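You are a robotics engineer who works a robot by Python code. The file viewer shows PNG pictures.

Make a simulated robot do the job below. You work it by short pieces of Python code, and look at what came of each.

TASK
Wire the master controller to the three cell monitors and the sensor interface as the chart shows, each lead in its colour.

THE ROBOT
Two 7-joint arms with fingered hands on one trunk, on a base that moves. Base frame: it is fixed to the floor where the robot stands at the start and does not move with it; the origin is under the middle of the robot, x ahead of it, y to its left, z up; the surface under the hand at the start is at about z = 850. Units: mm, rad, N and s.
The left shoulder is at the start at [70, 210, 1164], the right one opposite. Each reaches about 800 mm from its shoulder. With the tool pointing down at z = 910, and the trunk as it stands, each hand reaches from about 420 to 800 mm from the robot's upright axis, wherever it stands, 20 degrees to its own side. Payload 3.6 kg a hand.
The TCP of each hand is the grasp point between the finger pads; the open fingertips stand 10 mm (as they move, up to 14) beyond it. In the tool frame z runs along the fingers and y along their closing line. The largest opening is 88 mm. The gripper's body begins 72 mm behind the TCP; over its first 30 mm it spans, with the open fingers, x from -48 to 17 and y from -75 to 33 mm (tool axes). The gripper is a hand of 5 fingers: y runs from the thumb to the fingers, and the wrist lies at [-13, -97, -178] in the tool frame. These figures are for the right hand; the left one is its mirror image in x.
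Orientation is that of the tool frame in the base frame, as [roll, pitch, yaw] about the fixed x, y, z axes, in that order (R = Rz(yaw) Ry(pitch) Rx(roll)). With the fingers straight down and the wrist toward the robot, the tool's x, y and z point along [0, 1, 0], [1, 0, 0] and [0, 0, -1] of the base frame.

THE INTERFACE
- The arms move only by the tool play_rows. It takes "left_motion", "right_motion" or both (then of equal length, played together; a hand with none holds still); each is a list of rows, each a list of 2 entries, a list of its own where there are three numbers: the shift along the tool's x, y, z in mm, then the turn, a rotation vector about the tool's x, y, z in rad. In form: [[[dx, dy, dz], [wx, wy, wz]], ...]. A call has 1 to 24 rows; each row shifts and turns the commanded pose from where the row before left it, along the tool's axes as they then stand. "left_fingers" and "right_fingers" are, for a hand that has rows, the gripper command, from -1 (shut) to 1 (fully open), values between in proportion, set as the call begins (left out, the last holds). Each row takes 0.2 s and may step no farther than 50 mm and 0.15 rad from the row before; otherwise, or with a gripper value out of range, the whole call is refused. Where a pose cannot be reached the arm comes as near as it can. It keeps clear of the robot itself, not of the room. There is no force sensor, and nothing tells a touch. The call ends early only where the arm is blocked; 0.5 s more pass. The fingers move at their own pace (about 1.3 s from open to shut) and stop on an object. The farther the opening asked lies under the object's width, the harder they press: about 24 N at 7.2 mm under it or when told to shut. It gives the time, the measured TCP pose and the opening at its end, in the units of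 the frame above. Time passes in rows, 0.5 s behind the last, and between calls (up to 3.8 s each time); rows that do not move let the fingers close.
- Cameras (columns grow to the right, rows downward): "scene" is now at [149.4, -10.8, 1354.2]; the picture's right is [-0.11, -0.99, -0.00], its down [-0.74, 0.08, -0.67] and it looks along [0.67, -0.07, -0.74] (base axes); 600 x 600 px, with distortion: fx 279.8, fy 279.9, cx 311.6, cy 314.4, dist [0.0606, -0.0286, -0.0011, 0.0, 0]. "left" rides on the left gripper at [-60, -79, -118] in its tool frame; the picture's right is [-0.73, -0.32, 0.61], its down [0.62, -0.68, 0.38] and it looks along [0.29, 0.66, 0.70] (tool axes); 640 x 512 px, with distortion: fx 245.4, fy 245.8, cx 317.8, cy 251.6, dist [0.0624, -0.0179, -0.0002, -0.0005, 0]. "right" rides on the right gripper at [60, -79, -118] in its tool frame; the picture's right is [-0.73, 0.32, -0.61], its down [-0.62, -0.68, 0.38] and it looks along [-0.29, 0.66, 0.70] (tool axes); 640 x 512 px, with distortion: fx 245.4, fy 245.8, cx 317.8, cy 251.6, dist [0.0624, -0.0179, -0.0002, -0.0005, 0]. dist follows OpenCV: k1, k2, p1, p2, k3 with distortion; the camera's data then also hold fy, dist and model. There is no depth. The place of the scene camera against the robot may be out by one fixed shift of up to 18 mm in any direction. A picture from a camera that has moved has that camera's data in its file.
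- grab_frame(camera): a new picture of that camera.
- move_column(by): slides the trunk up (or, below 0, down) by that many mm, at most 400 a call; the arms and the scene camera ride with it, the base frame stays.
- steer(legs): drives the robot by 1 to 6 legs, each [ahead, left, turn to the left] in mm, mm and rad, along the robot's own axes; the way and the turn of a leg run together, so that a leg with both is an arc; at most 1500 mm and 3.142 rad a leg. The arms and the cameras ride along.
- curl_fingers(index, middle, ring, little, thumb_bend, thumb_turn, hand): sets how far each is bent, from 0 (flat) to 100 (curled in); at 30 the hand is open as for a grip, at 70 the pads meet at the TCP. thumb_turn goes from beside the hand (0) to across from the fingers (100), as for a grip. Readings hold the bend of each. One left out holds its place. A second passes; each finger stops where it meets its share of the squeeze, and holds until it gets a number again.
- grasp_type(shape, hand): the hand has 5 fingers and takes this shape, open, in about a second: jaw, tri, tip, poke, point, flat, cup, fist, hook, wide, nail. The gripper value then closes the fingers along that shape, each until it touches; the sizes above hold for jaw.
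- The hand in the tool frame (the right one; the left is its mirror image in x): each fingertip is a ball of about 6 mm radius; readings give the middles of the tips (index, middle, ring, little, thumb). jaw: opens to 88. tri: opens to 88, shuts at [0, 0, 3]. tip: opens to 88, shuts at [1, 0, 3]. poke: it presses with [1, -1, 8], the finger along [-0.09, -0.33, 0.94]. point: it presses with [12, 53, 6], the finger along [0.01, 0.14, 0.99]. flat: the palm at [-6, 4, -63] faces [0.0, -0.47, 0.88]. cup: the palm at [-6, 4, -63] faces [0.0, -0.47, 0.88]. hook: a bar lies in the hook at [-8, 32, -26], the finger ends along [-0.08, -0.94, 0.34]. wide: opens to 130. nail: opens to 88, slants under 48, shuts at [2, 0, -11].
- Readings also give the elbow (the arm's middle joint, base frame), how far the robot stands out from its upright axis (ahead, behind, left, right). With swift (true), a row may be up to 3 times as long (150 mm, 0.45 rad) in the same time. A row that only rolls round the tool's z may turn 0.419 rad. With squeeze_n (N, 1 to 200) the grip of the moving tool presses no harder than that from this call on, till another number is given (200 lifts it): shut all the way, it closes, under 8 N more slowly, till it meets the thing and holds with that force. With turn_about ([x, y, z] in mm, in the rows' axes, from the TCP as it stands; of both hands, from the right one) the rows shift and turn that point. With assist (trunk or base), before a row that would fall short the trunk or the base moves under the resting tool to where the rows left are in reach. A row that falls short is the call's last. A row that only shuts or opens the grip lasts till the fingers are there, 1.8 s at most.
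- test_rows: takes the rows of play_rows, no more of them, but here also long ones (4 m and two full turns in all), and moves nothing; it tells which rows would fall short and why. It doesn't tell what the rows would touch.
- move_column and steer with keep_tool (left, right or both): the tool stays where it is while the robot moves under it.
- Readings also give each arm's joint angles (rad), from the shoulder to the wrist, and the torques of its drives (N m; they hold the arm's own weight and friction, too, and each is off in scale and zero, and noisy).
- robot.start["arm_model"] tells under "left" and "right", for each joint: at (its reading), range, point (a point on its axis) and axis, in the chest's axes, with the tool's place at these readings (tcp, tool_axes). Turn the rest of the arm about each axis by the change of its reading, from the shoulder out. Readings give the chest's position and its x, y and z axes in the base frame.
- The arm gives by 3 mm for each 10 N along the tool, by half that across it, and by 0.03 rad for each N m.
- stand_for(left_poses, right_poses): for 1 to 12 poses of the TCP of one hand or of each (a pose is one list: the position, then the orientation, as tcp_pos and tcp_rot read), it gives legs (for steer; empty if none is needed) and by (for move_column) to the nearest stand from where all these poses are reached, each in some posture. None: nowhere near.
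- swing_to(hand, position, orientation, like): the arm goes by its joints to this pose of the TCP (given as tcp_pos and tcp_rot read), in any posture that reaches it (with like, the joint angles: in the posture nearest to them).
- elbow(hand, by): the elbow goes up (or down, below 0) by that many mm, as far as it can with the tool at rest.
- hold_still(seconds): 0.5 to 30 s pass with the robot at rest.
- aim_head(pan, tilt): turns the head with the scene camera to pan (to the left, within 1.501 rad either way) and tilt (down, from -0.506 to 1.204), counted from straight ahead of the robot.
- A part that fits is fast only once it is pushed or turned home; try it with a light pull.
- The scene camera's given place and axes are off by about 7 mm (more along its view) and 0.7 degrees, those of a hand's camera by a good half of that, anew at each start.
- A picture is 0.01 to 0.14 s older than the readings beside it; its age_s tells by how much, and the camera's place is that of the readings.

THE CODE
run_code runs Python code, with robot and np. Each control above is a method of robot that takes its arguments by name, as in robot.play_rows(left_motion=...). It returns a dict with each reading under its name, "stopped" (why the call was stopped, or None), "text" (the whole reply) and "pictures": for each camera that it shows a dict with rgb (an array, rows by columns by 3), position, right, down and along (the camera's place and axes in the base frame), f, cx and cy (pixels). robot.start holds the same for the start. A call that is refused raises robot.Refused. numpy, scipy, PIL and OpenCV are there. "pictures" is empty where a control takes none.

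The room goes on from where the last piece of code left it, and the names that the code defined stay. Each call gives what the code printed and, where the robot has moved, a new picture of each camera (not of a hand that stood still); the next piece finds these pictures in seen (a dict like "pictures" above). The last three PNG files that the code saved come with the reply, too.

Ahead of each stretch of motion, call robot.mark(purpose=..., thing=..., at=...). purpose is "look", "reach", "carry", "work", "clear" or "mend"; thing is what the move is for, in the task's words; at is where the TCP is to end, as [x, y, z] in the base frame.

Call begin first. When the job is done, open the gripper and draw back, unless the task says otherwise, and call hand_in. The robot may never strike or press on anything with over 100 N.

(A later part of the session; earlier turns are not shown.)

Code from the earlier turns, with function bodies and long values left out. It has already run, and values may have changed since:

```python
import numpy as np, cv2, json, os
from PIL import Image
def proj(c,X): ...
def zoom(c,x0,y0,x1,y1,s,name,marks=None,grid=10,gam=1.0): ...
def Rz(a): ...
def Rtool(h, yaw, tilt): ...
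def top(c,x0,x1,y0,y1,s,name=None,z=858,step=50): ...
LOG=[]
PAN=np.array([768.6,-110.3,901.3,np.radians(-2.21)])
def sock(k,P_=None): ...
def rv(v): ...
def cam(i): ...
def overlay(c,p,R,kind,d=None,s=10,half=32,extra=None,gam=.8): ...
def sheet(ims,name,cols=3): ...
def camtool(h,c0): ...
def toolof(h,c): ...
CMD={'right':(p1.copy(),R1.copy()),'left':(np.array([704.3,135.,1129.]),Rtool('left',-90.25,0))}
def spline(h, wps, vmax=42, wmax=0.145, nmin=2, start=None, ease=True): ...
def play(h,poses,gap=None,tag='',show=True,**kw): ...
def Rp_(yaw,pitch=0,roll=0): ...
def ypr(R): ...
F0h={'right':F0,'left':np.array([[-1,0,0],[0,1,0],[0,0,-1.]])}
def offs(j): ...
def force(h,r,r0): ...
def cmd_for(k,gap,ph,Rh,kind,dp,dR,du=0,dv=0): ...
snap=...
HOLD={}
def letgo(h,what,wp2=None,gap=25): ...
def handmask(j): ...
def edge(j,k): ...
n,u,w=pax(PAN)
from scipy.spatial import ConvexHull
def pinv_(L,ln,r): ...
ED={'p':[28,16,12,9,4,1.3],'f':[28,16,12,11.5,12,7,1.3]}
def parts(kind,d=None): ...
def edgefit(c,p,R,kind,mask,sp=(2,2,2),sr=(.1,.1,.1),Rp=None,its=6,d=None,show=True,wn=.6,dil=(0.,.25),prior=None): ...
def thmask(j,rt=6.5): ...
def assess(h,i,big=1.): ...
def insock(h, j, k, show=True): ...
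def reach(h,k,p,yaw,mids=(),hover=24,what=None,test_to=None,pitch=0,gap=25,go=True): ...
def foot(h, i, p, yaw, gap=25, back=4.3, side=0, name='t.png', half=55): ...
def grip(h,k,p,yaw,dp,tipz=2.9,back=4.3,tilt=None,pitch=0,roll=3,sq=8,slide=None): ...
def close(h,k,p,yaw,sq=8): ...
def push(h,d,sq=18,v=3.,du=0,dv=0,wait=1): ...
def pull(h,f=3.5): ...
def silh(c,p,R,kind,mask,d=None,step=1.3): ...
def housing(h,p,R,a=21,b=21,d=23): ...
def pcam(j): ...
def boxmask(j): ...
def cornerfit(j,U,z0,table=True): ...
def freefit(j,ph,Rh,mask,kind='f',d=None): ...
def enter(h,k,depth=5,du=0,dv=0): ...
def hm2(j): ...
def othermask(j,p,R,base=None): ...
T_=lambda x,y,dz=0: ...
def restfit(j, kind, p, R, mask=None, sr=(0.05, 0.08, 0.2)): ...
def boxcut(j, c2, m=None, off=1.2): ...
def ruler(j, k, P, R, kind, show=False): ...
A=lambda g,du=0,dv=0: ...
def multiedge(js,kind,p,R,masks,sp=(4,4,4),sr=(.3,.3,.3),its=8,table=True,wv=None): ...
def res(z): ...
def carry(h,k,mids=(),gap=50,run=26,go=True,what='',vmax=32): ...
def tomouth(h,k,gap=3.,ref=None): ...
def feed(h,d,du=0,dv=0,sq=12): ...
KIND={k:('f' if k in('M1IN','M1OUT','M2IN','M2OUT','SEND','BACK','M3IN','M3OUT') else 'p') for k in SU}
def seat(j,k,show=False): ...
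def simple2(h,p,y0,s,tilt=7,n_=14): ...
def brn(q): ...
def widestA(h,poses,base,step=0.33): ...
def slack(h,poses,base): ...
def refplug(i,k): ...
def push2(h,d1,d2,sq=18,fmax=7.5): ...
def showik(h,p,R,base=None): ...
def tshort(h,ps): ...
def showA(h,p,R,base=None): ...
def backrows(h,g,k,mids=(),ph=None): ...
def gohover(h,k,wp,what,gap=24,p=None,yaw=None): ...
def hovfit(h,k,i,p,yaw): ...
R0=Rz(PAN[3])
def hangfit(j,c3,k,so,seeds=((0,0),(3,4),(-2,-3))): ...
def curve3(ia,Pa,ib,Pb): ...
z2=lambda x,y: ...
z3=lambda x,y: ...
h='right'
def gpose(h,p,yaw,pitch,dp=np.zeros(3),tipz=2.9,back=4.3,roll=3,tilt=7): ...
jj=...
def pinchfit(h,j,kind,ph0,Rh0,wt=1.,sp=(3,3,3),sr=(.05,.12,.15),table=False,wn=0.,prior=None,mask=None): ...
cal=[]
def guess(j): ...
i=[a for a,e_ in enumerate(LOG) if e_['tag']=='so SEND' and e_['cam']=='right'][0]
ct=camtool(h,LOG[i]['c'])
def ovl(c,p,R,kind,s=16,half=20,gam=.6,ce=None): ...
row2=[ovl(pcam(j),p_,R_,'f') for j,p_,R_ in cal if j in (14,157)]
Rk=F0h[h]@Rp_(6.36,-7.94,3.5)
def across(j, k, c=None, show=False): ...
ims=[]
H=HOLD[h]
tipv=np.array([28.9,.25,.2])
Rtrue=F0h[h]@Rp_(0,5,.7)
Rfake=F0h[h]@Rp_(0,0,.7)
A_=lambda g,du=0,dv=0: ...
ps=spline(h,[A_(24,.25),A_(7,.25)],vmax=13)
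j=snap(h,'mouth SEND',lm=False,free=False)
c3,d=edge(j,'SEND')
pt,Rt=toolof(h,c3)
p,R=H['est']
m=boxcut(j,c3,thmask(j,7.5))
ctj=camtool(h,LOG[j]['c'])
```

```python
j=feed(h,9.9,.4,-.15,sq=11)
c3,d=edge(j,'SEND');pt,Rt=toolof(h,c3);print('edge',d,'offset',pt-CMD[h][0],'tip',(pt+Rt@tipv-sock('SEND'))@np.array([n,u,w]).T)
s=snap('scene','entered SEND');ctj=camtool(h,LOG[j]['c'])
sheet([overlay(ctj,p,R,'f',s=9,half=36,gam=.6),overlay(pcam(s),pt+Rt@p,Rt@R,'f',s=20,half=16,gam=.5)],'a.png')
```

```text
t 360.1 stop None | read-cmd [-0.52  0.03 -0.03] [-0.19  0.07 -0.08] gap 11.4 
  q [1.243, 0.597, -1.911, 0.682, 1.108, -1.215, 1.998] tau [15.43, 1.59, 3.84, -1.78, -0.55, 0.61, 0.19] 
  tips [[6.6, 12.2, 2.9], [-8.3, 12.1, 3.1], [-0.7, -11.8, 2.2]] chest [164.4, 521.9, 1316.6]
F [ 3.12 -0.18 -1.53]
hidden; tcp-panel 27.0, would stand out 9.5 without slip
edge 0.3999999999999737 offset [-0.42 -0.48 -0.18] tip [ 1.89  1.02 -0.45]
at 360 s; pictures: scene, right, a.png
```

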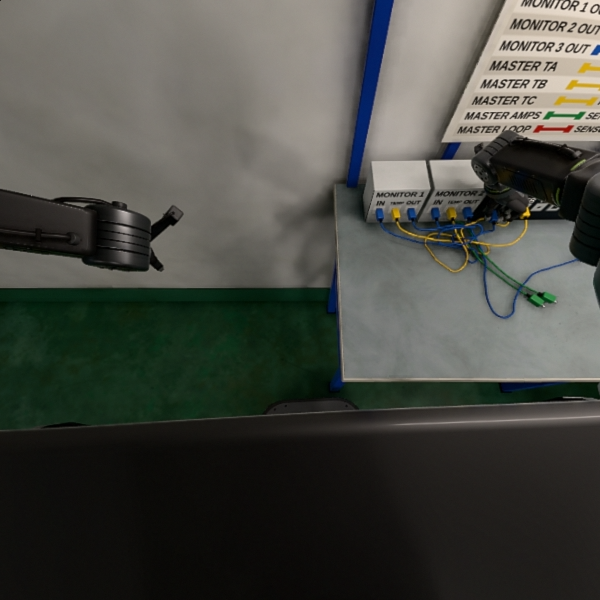

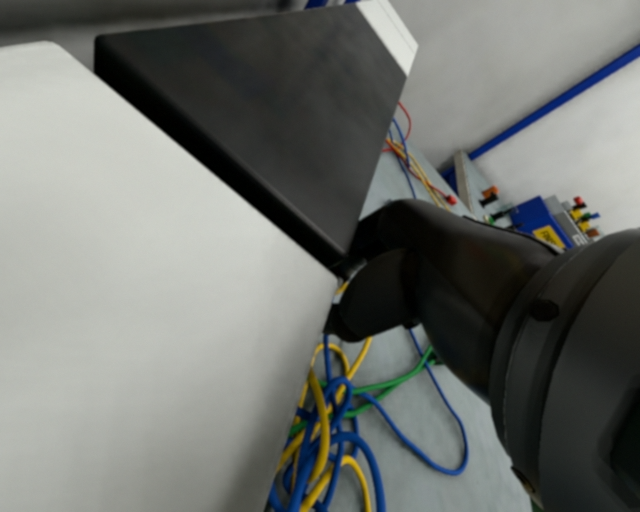

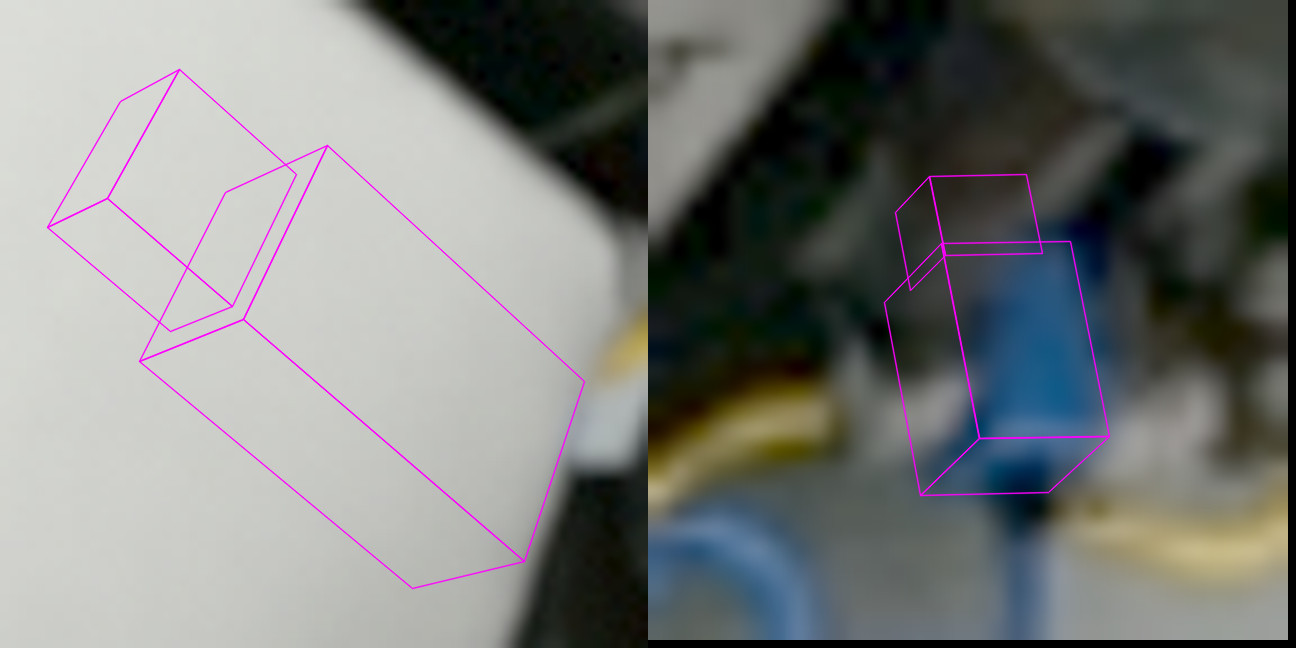

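```python
def pivot(h,start,dn,du,dw,dtilt,pv=(0,0,2.7)):
    cp,cR=start;X=cp+cR@np.array(pv)+n*dn+u*du+w*dw;R=rv(u*np.radians(dtilt))@cR;return X-R@np.array(pv),R
st=CMD[h];a1=pivot(h,st,4,-.4,1.8,4);a2=pivot(h,st,17,-.6,3.,9);print(ypr(Rz(PAN[3]).T@a2[1]@F0h[h]),ypr(Rz(PAN[3]).T@st[1]@F0h[h]),np.round(Rtool(h,-2.38,9)[:,2],2),np.round(a2[1][:,2],2))
print(tshort(h,[a1,a2]))
r=play(h,spline(h,[a1],vmax=2.2,nmin=3),gap=0,squeeze_n=13,tag='half SEND');F=force(h,r,H['r0']);print('half F',F)
j=snap(h,'half SEND',lm=False,free=False);c3,d=edge(j,'SEND');pt,Rt=toolof(h,c3);print('pinch',(pt+Rt@[0,0,2.7]-sock('SEND'))@np.array([n,u,w]).T)
```

```text
[-0.   9.  -0.7] [-0.  -0.  -0.7] [ 0.16 -0.01 -0.99] [ 0.16 -0.02 -0.99]
OK
t 361.2 stop None | read-cmd [-0.05 -0.31 -0.23] [-0.19  0.11  0.07] gap 10.8 
  q [1.253, 0.644, -1.916, 0.778, 1.058, -1.182, 2.096] tau [17.95, 0.79, 5.0, -0.91, -0.9, 1.43, 0.33] 
  tips [[6.6, 12.2, 2.9], [-8.3, 12.1, 3.1], [-2.8, -11.2, 2.5]] chest [163.0, 521.8, 1317.5]
half F [ 7.54  0.79 -0.27]
pinch [-23.22   0.37  -0.96]
at 361 s; pictures: scene, right
```

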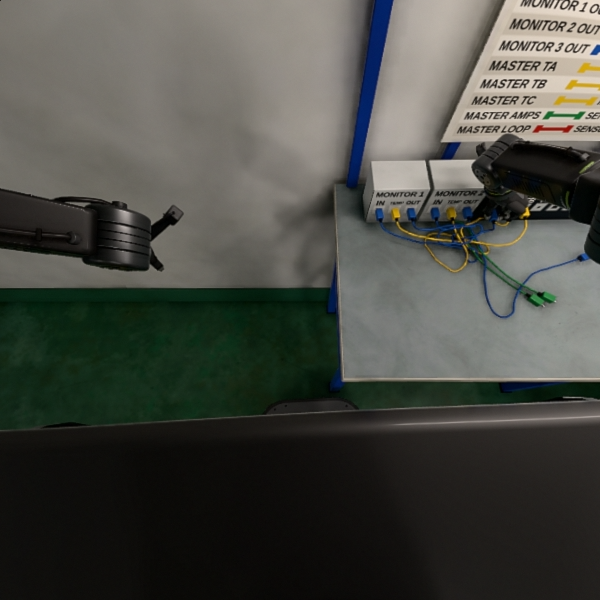

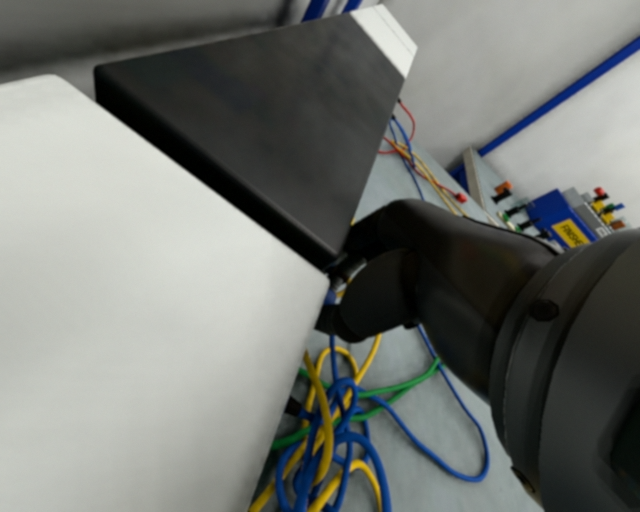

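```python
ctj=camtool(h,LOG[j]['c']);s=snap('scene','half SEND')
Pn=sock('SEND')+u*.25-n*(14+5.7)
sheet([overlay(ctj,p,R,'f',s=9,half=36,gam=.6),overlay(c3,Pn,R0,'f',s=9,half=36,gam=.6),overlay(pcam(s),Pn,R0,'f',s=20,half=16,gam=.5)],'a.png')
```

```text
at 361 s; pictures: a.png
```

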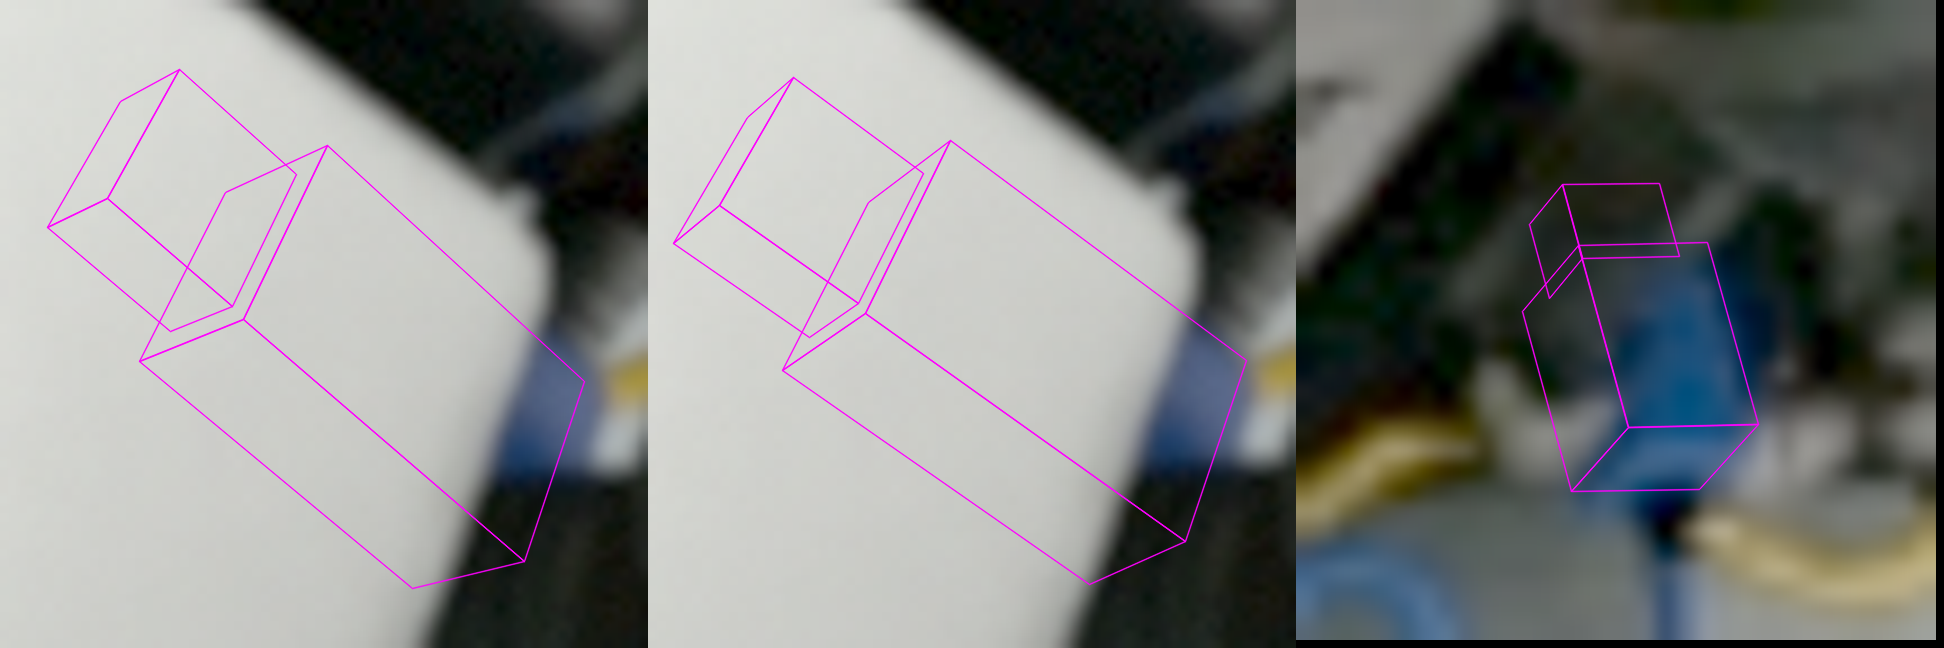

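```python
am=pivot(h,st,7,-.5,3.,7);a2=pivot(h,st,18,-.6,3.,11)
r=play(h,[CMD[h]]+spline(h,[am,a2],vmax=2.8,nmin=3),gap=0,squeeze_n=20,tag='pushed SEND');F=force(h,r,H['r0']);print('F',F);H['Fh']=F
j=snap(h,'pushed SEND',lm=False,free=False);c3,d=edge(j,'SEND');pt,Rt=toolof(h,c3);print('pinch',(pt+Rt@[0,0,2.7]-sock('SEND'))@np.array([n,u,w]).T)
s=snap('scene','pushed SEND');Pn=sock('SEND')+u*.25-n*14
sheet([overlay(c3,Pn,R0,'f',s=7,half=45,gam=.6),overlay(pcam(s),Pn,R0,'f',s=20,half=16,gam=.5),overlay(pcam(s),sock('M2OUT')-n*14,R0,'f',s=20,half=16,gam=.5)],'a.png')
```

```text
t 363.0 stop None | read-cmd [-3.82 -1.75  0.72] [-0.28  0.47 -0.31] gap 10.4 
  q [1.248, 0.67, -1.913, 0.829, 0.979, -1.117, 2.227] tau [20.45, -1.22, 6.54, -0.33, -1.46, 2.65, 0.45] 
  tips [[6.1, 10.3, 3.0], [-8.3, 12.1, 3.1], [-5.7, -10.6, 1.1]] chest [161.3, 522.3, 1317.1]
F [14.56  1.4  -0.5 ]
pinch [-11.94   1.57  -0.34]
at 363 s; pictures: scene, right, a.png
```

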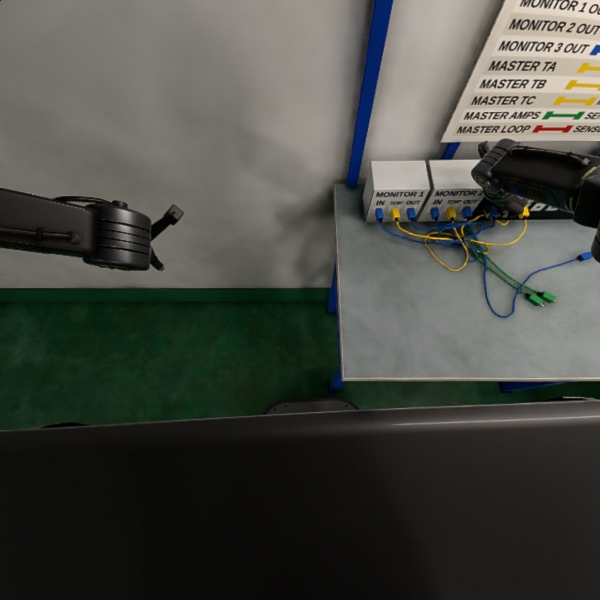

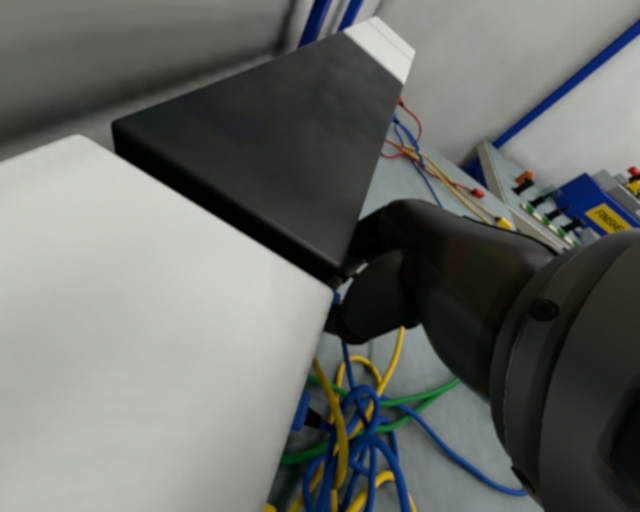

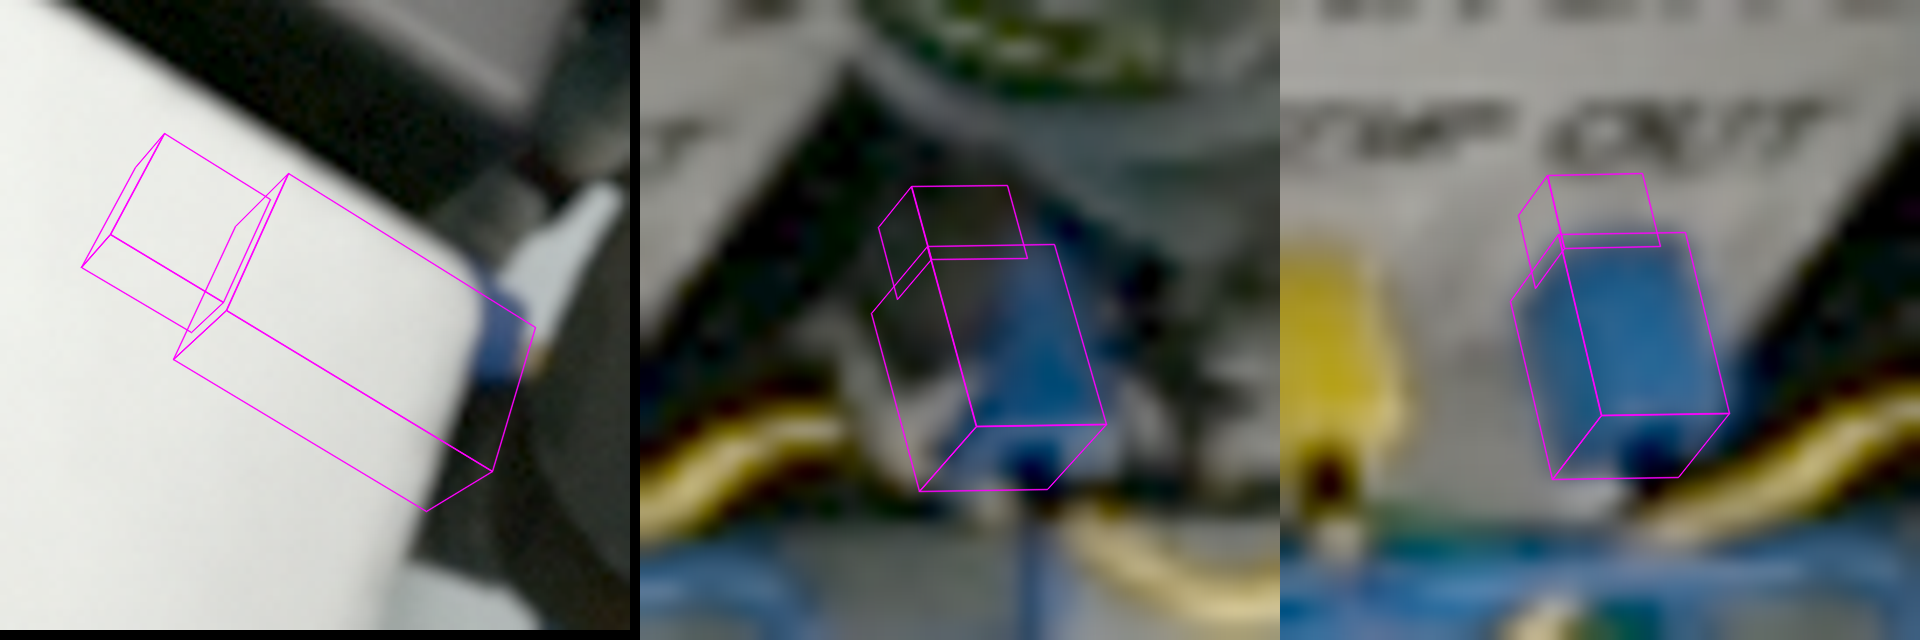

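```python
F=pull(h,3.5)
if F[0]<-1.5:
    i=letgo(h,'blue lead at MASTER SEND',wp2=[(np.array([678.,45,950]),Rtool(h,28,7))],gap=22)
    for k in ('M2IN','M2T','M2OUT','SEND','TA','TB'):
        r_=seat(i,k,True)
        if r_: print(k,round(r_[0],2),r_[2],'%.2f'%r_[1]['rms'])
        if k=='SEND': sheet([r_[1]['im']],'a.png')
    print(len(LOG[i]['det']),len(LOG[i]['lm']),offs(i)[0])
    s=snap('scene','after SEND');top(pcam(s),470,800,-220,280,3.4,'t.png');
```

```text
t 364.2 stop None | read-cmd [ 3.5   0.84 -0.98] [-0.19  0.01  0.22] gap 10.2 
  q [1.281, 0.705, -1.97, 0.913, 0.983, -1.114, 2.281] tau [13.26, 2.53, 3.49, -0.05, 0.07, -0.39, 0.04] 
  tips [[8.2, 11.7, 3.1], [-6.7, 12.0, 2.9], [-3.4, -11.3, 2.1]] chest [165.0, 521.8, 1316.7]
pull F [-4.02  2.62  0.56]
M2T 0.28 [ 2.22 -0.3   0.14] 0.22
M2OUT -0.22 [-0.29 -0.51 -5.8 ] 0.39
SEND -0.54 [-0.1  -0.31  0.28] 0.28
TA 0.8 [ 0.71 -0.92  0.77] 0.37
TB 0.38 [-1.12 -0.22 -0.19] 0.35
4 19 [ 0.89  1.19 -0.96]
at 367 s; pictures: scene, right, a.png, t.png
```

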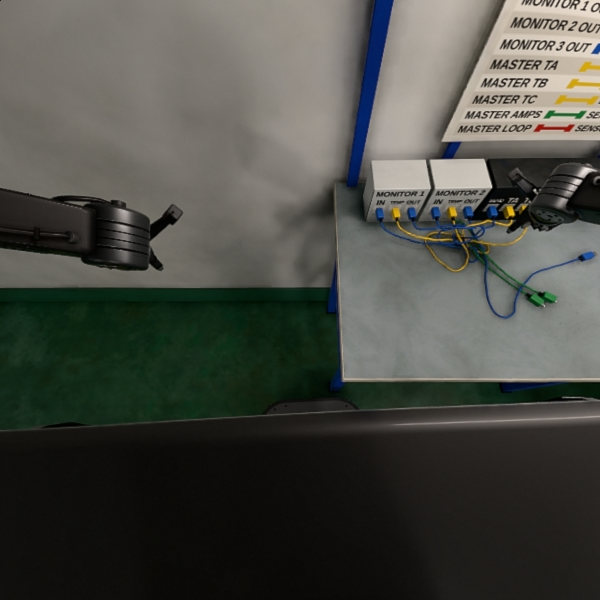

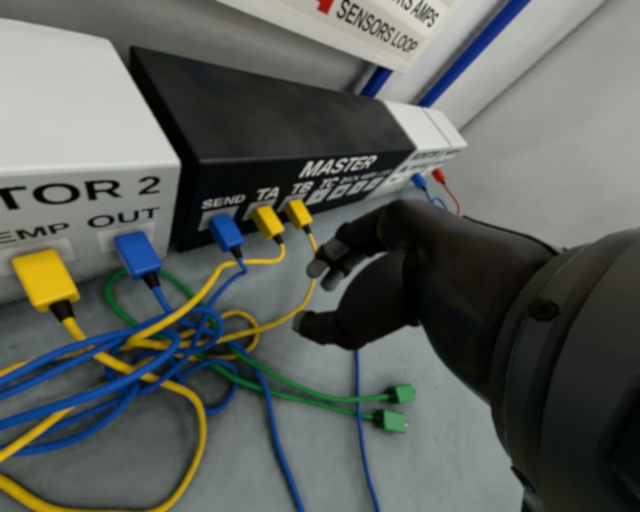

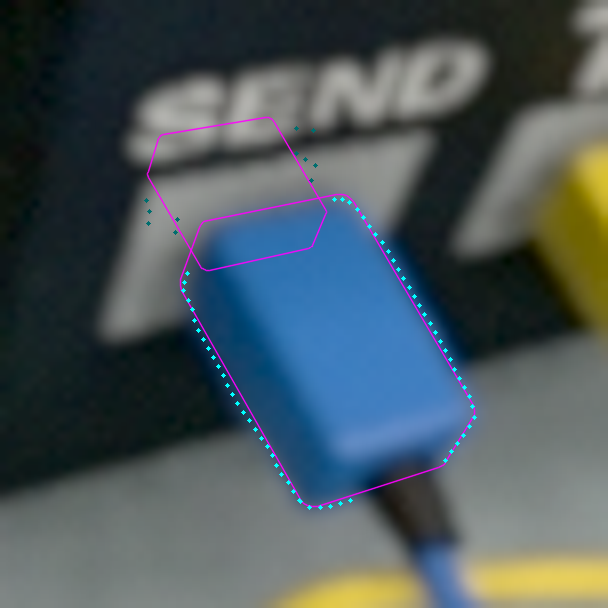

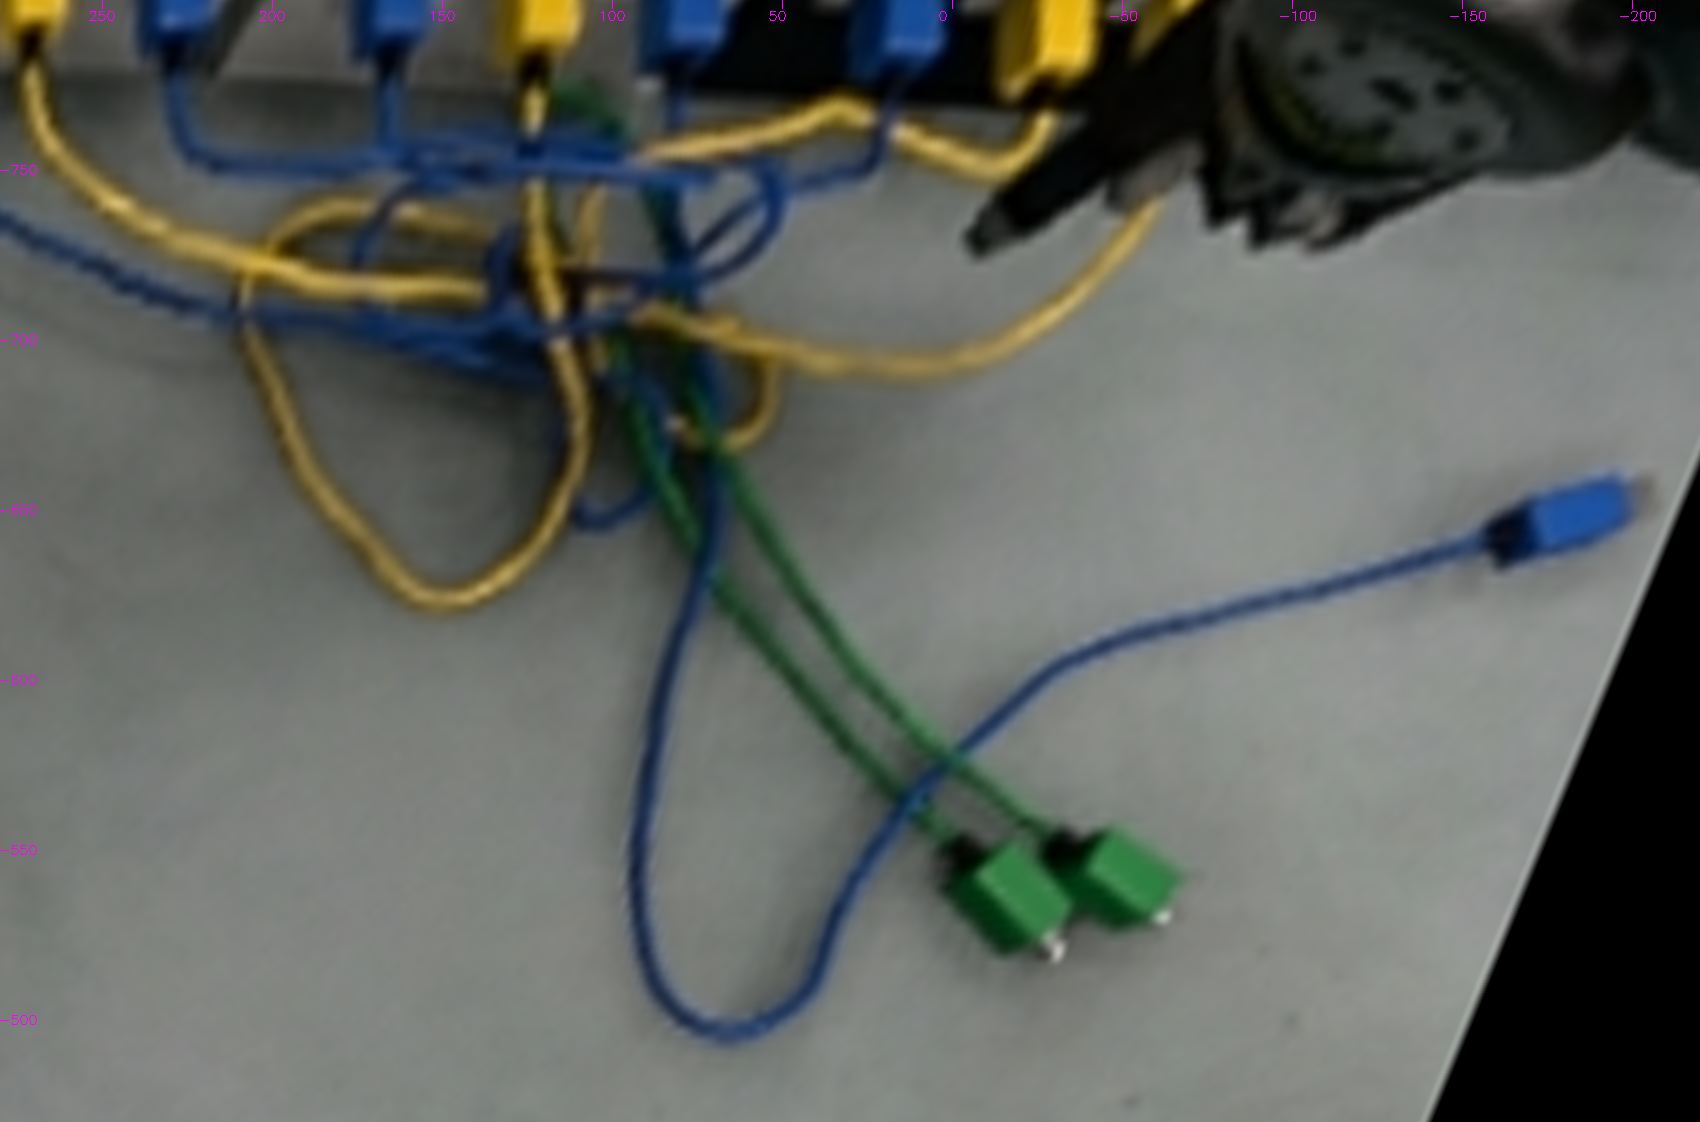

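```python
ib=i;print(ib)
zoom(LOG[i]['c'],0,255,300,475,6.4,'a.png',gam=.75,grid=20);
a=top(pcam(i),610,770,-20,210,8,'t.png',z=870,step=20);
jj=[a for a,e_ in enumerate(LOG) if e_['tag']=='pushed SEND' and e_['cam']=='right'][0]
zoom(LOG[jj]['c'],260,335,460,512,8,'b.png',gam=.75,grid=20);
```

```text
198
Traceback (most recent call last):
  File "code253", line 2, in <module>
    zoom(LOG[i]['c'],0,255,300,475,6.4,'a.png',gam=.75,grid=20);
    ~~~~^^^^^^^^^^^^^^^^^^^^^^^^^^^^^^^^^^^^^^^^^^^^^^^^^^^^^^^
  File "code2", line 31, in zoom
    im=Image.fromarray(a).crop((x0,y0,x1,y1)).resize(((x1-x0)*s,(y1-y0)*s),Image.BICUBIC)
TypeError: 'float' object cannot be interpreted as an integer
at 367 s; pictures: none, as the robot has not moved
```

```python
zoom(LOG[i]['c'],0,255,300,475,6,'a.png',gam=.75,grid=20);
a=top(pcam(i),610,770,-20,210,8,'t.png',z=870,step=20);
jj=[a for a,e_ in enumerate(LOG) if e_['tag']=='pushed SEND' and e_['cam']=='right'][0]
zoom(LOG[jj]['c'],260,335,460,512,8,'b.png',gam=.75,grid=20);
```

```text
at 367 s; pictures: a.png, t.png, b.png
```

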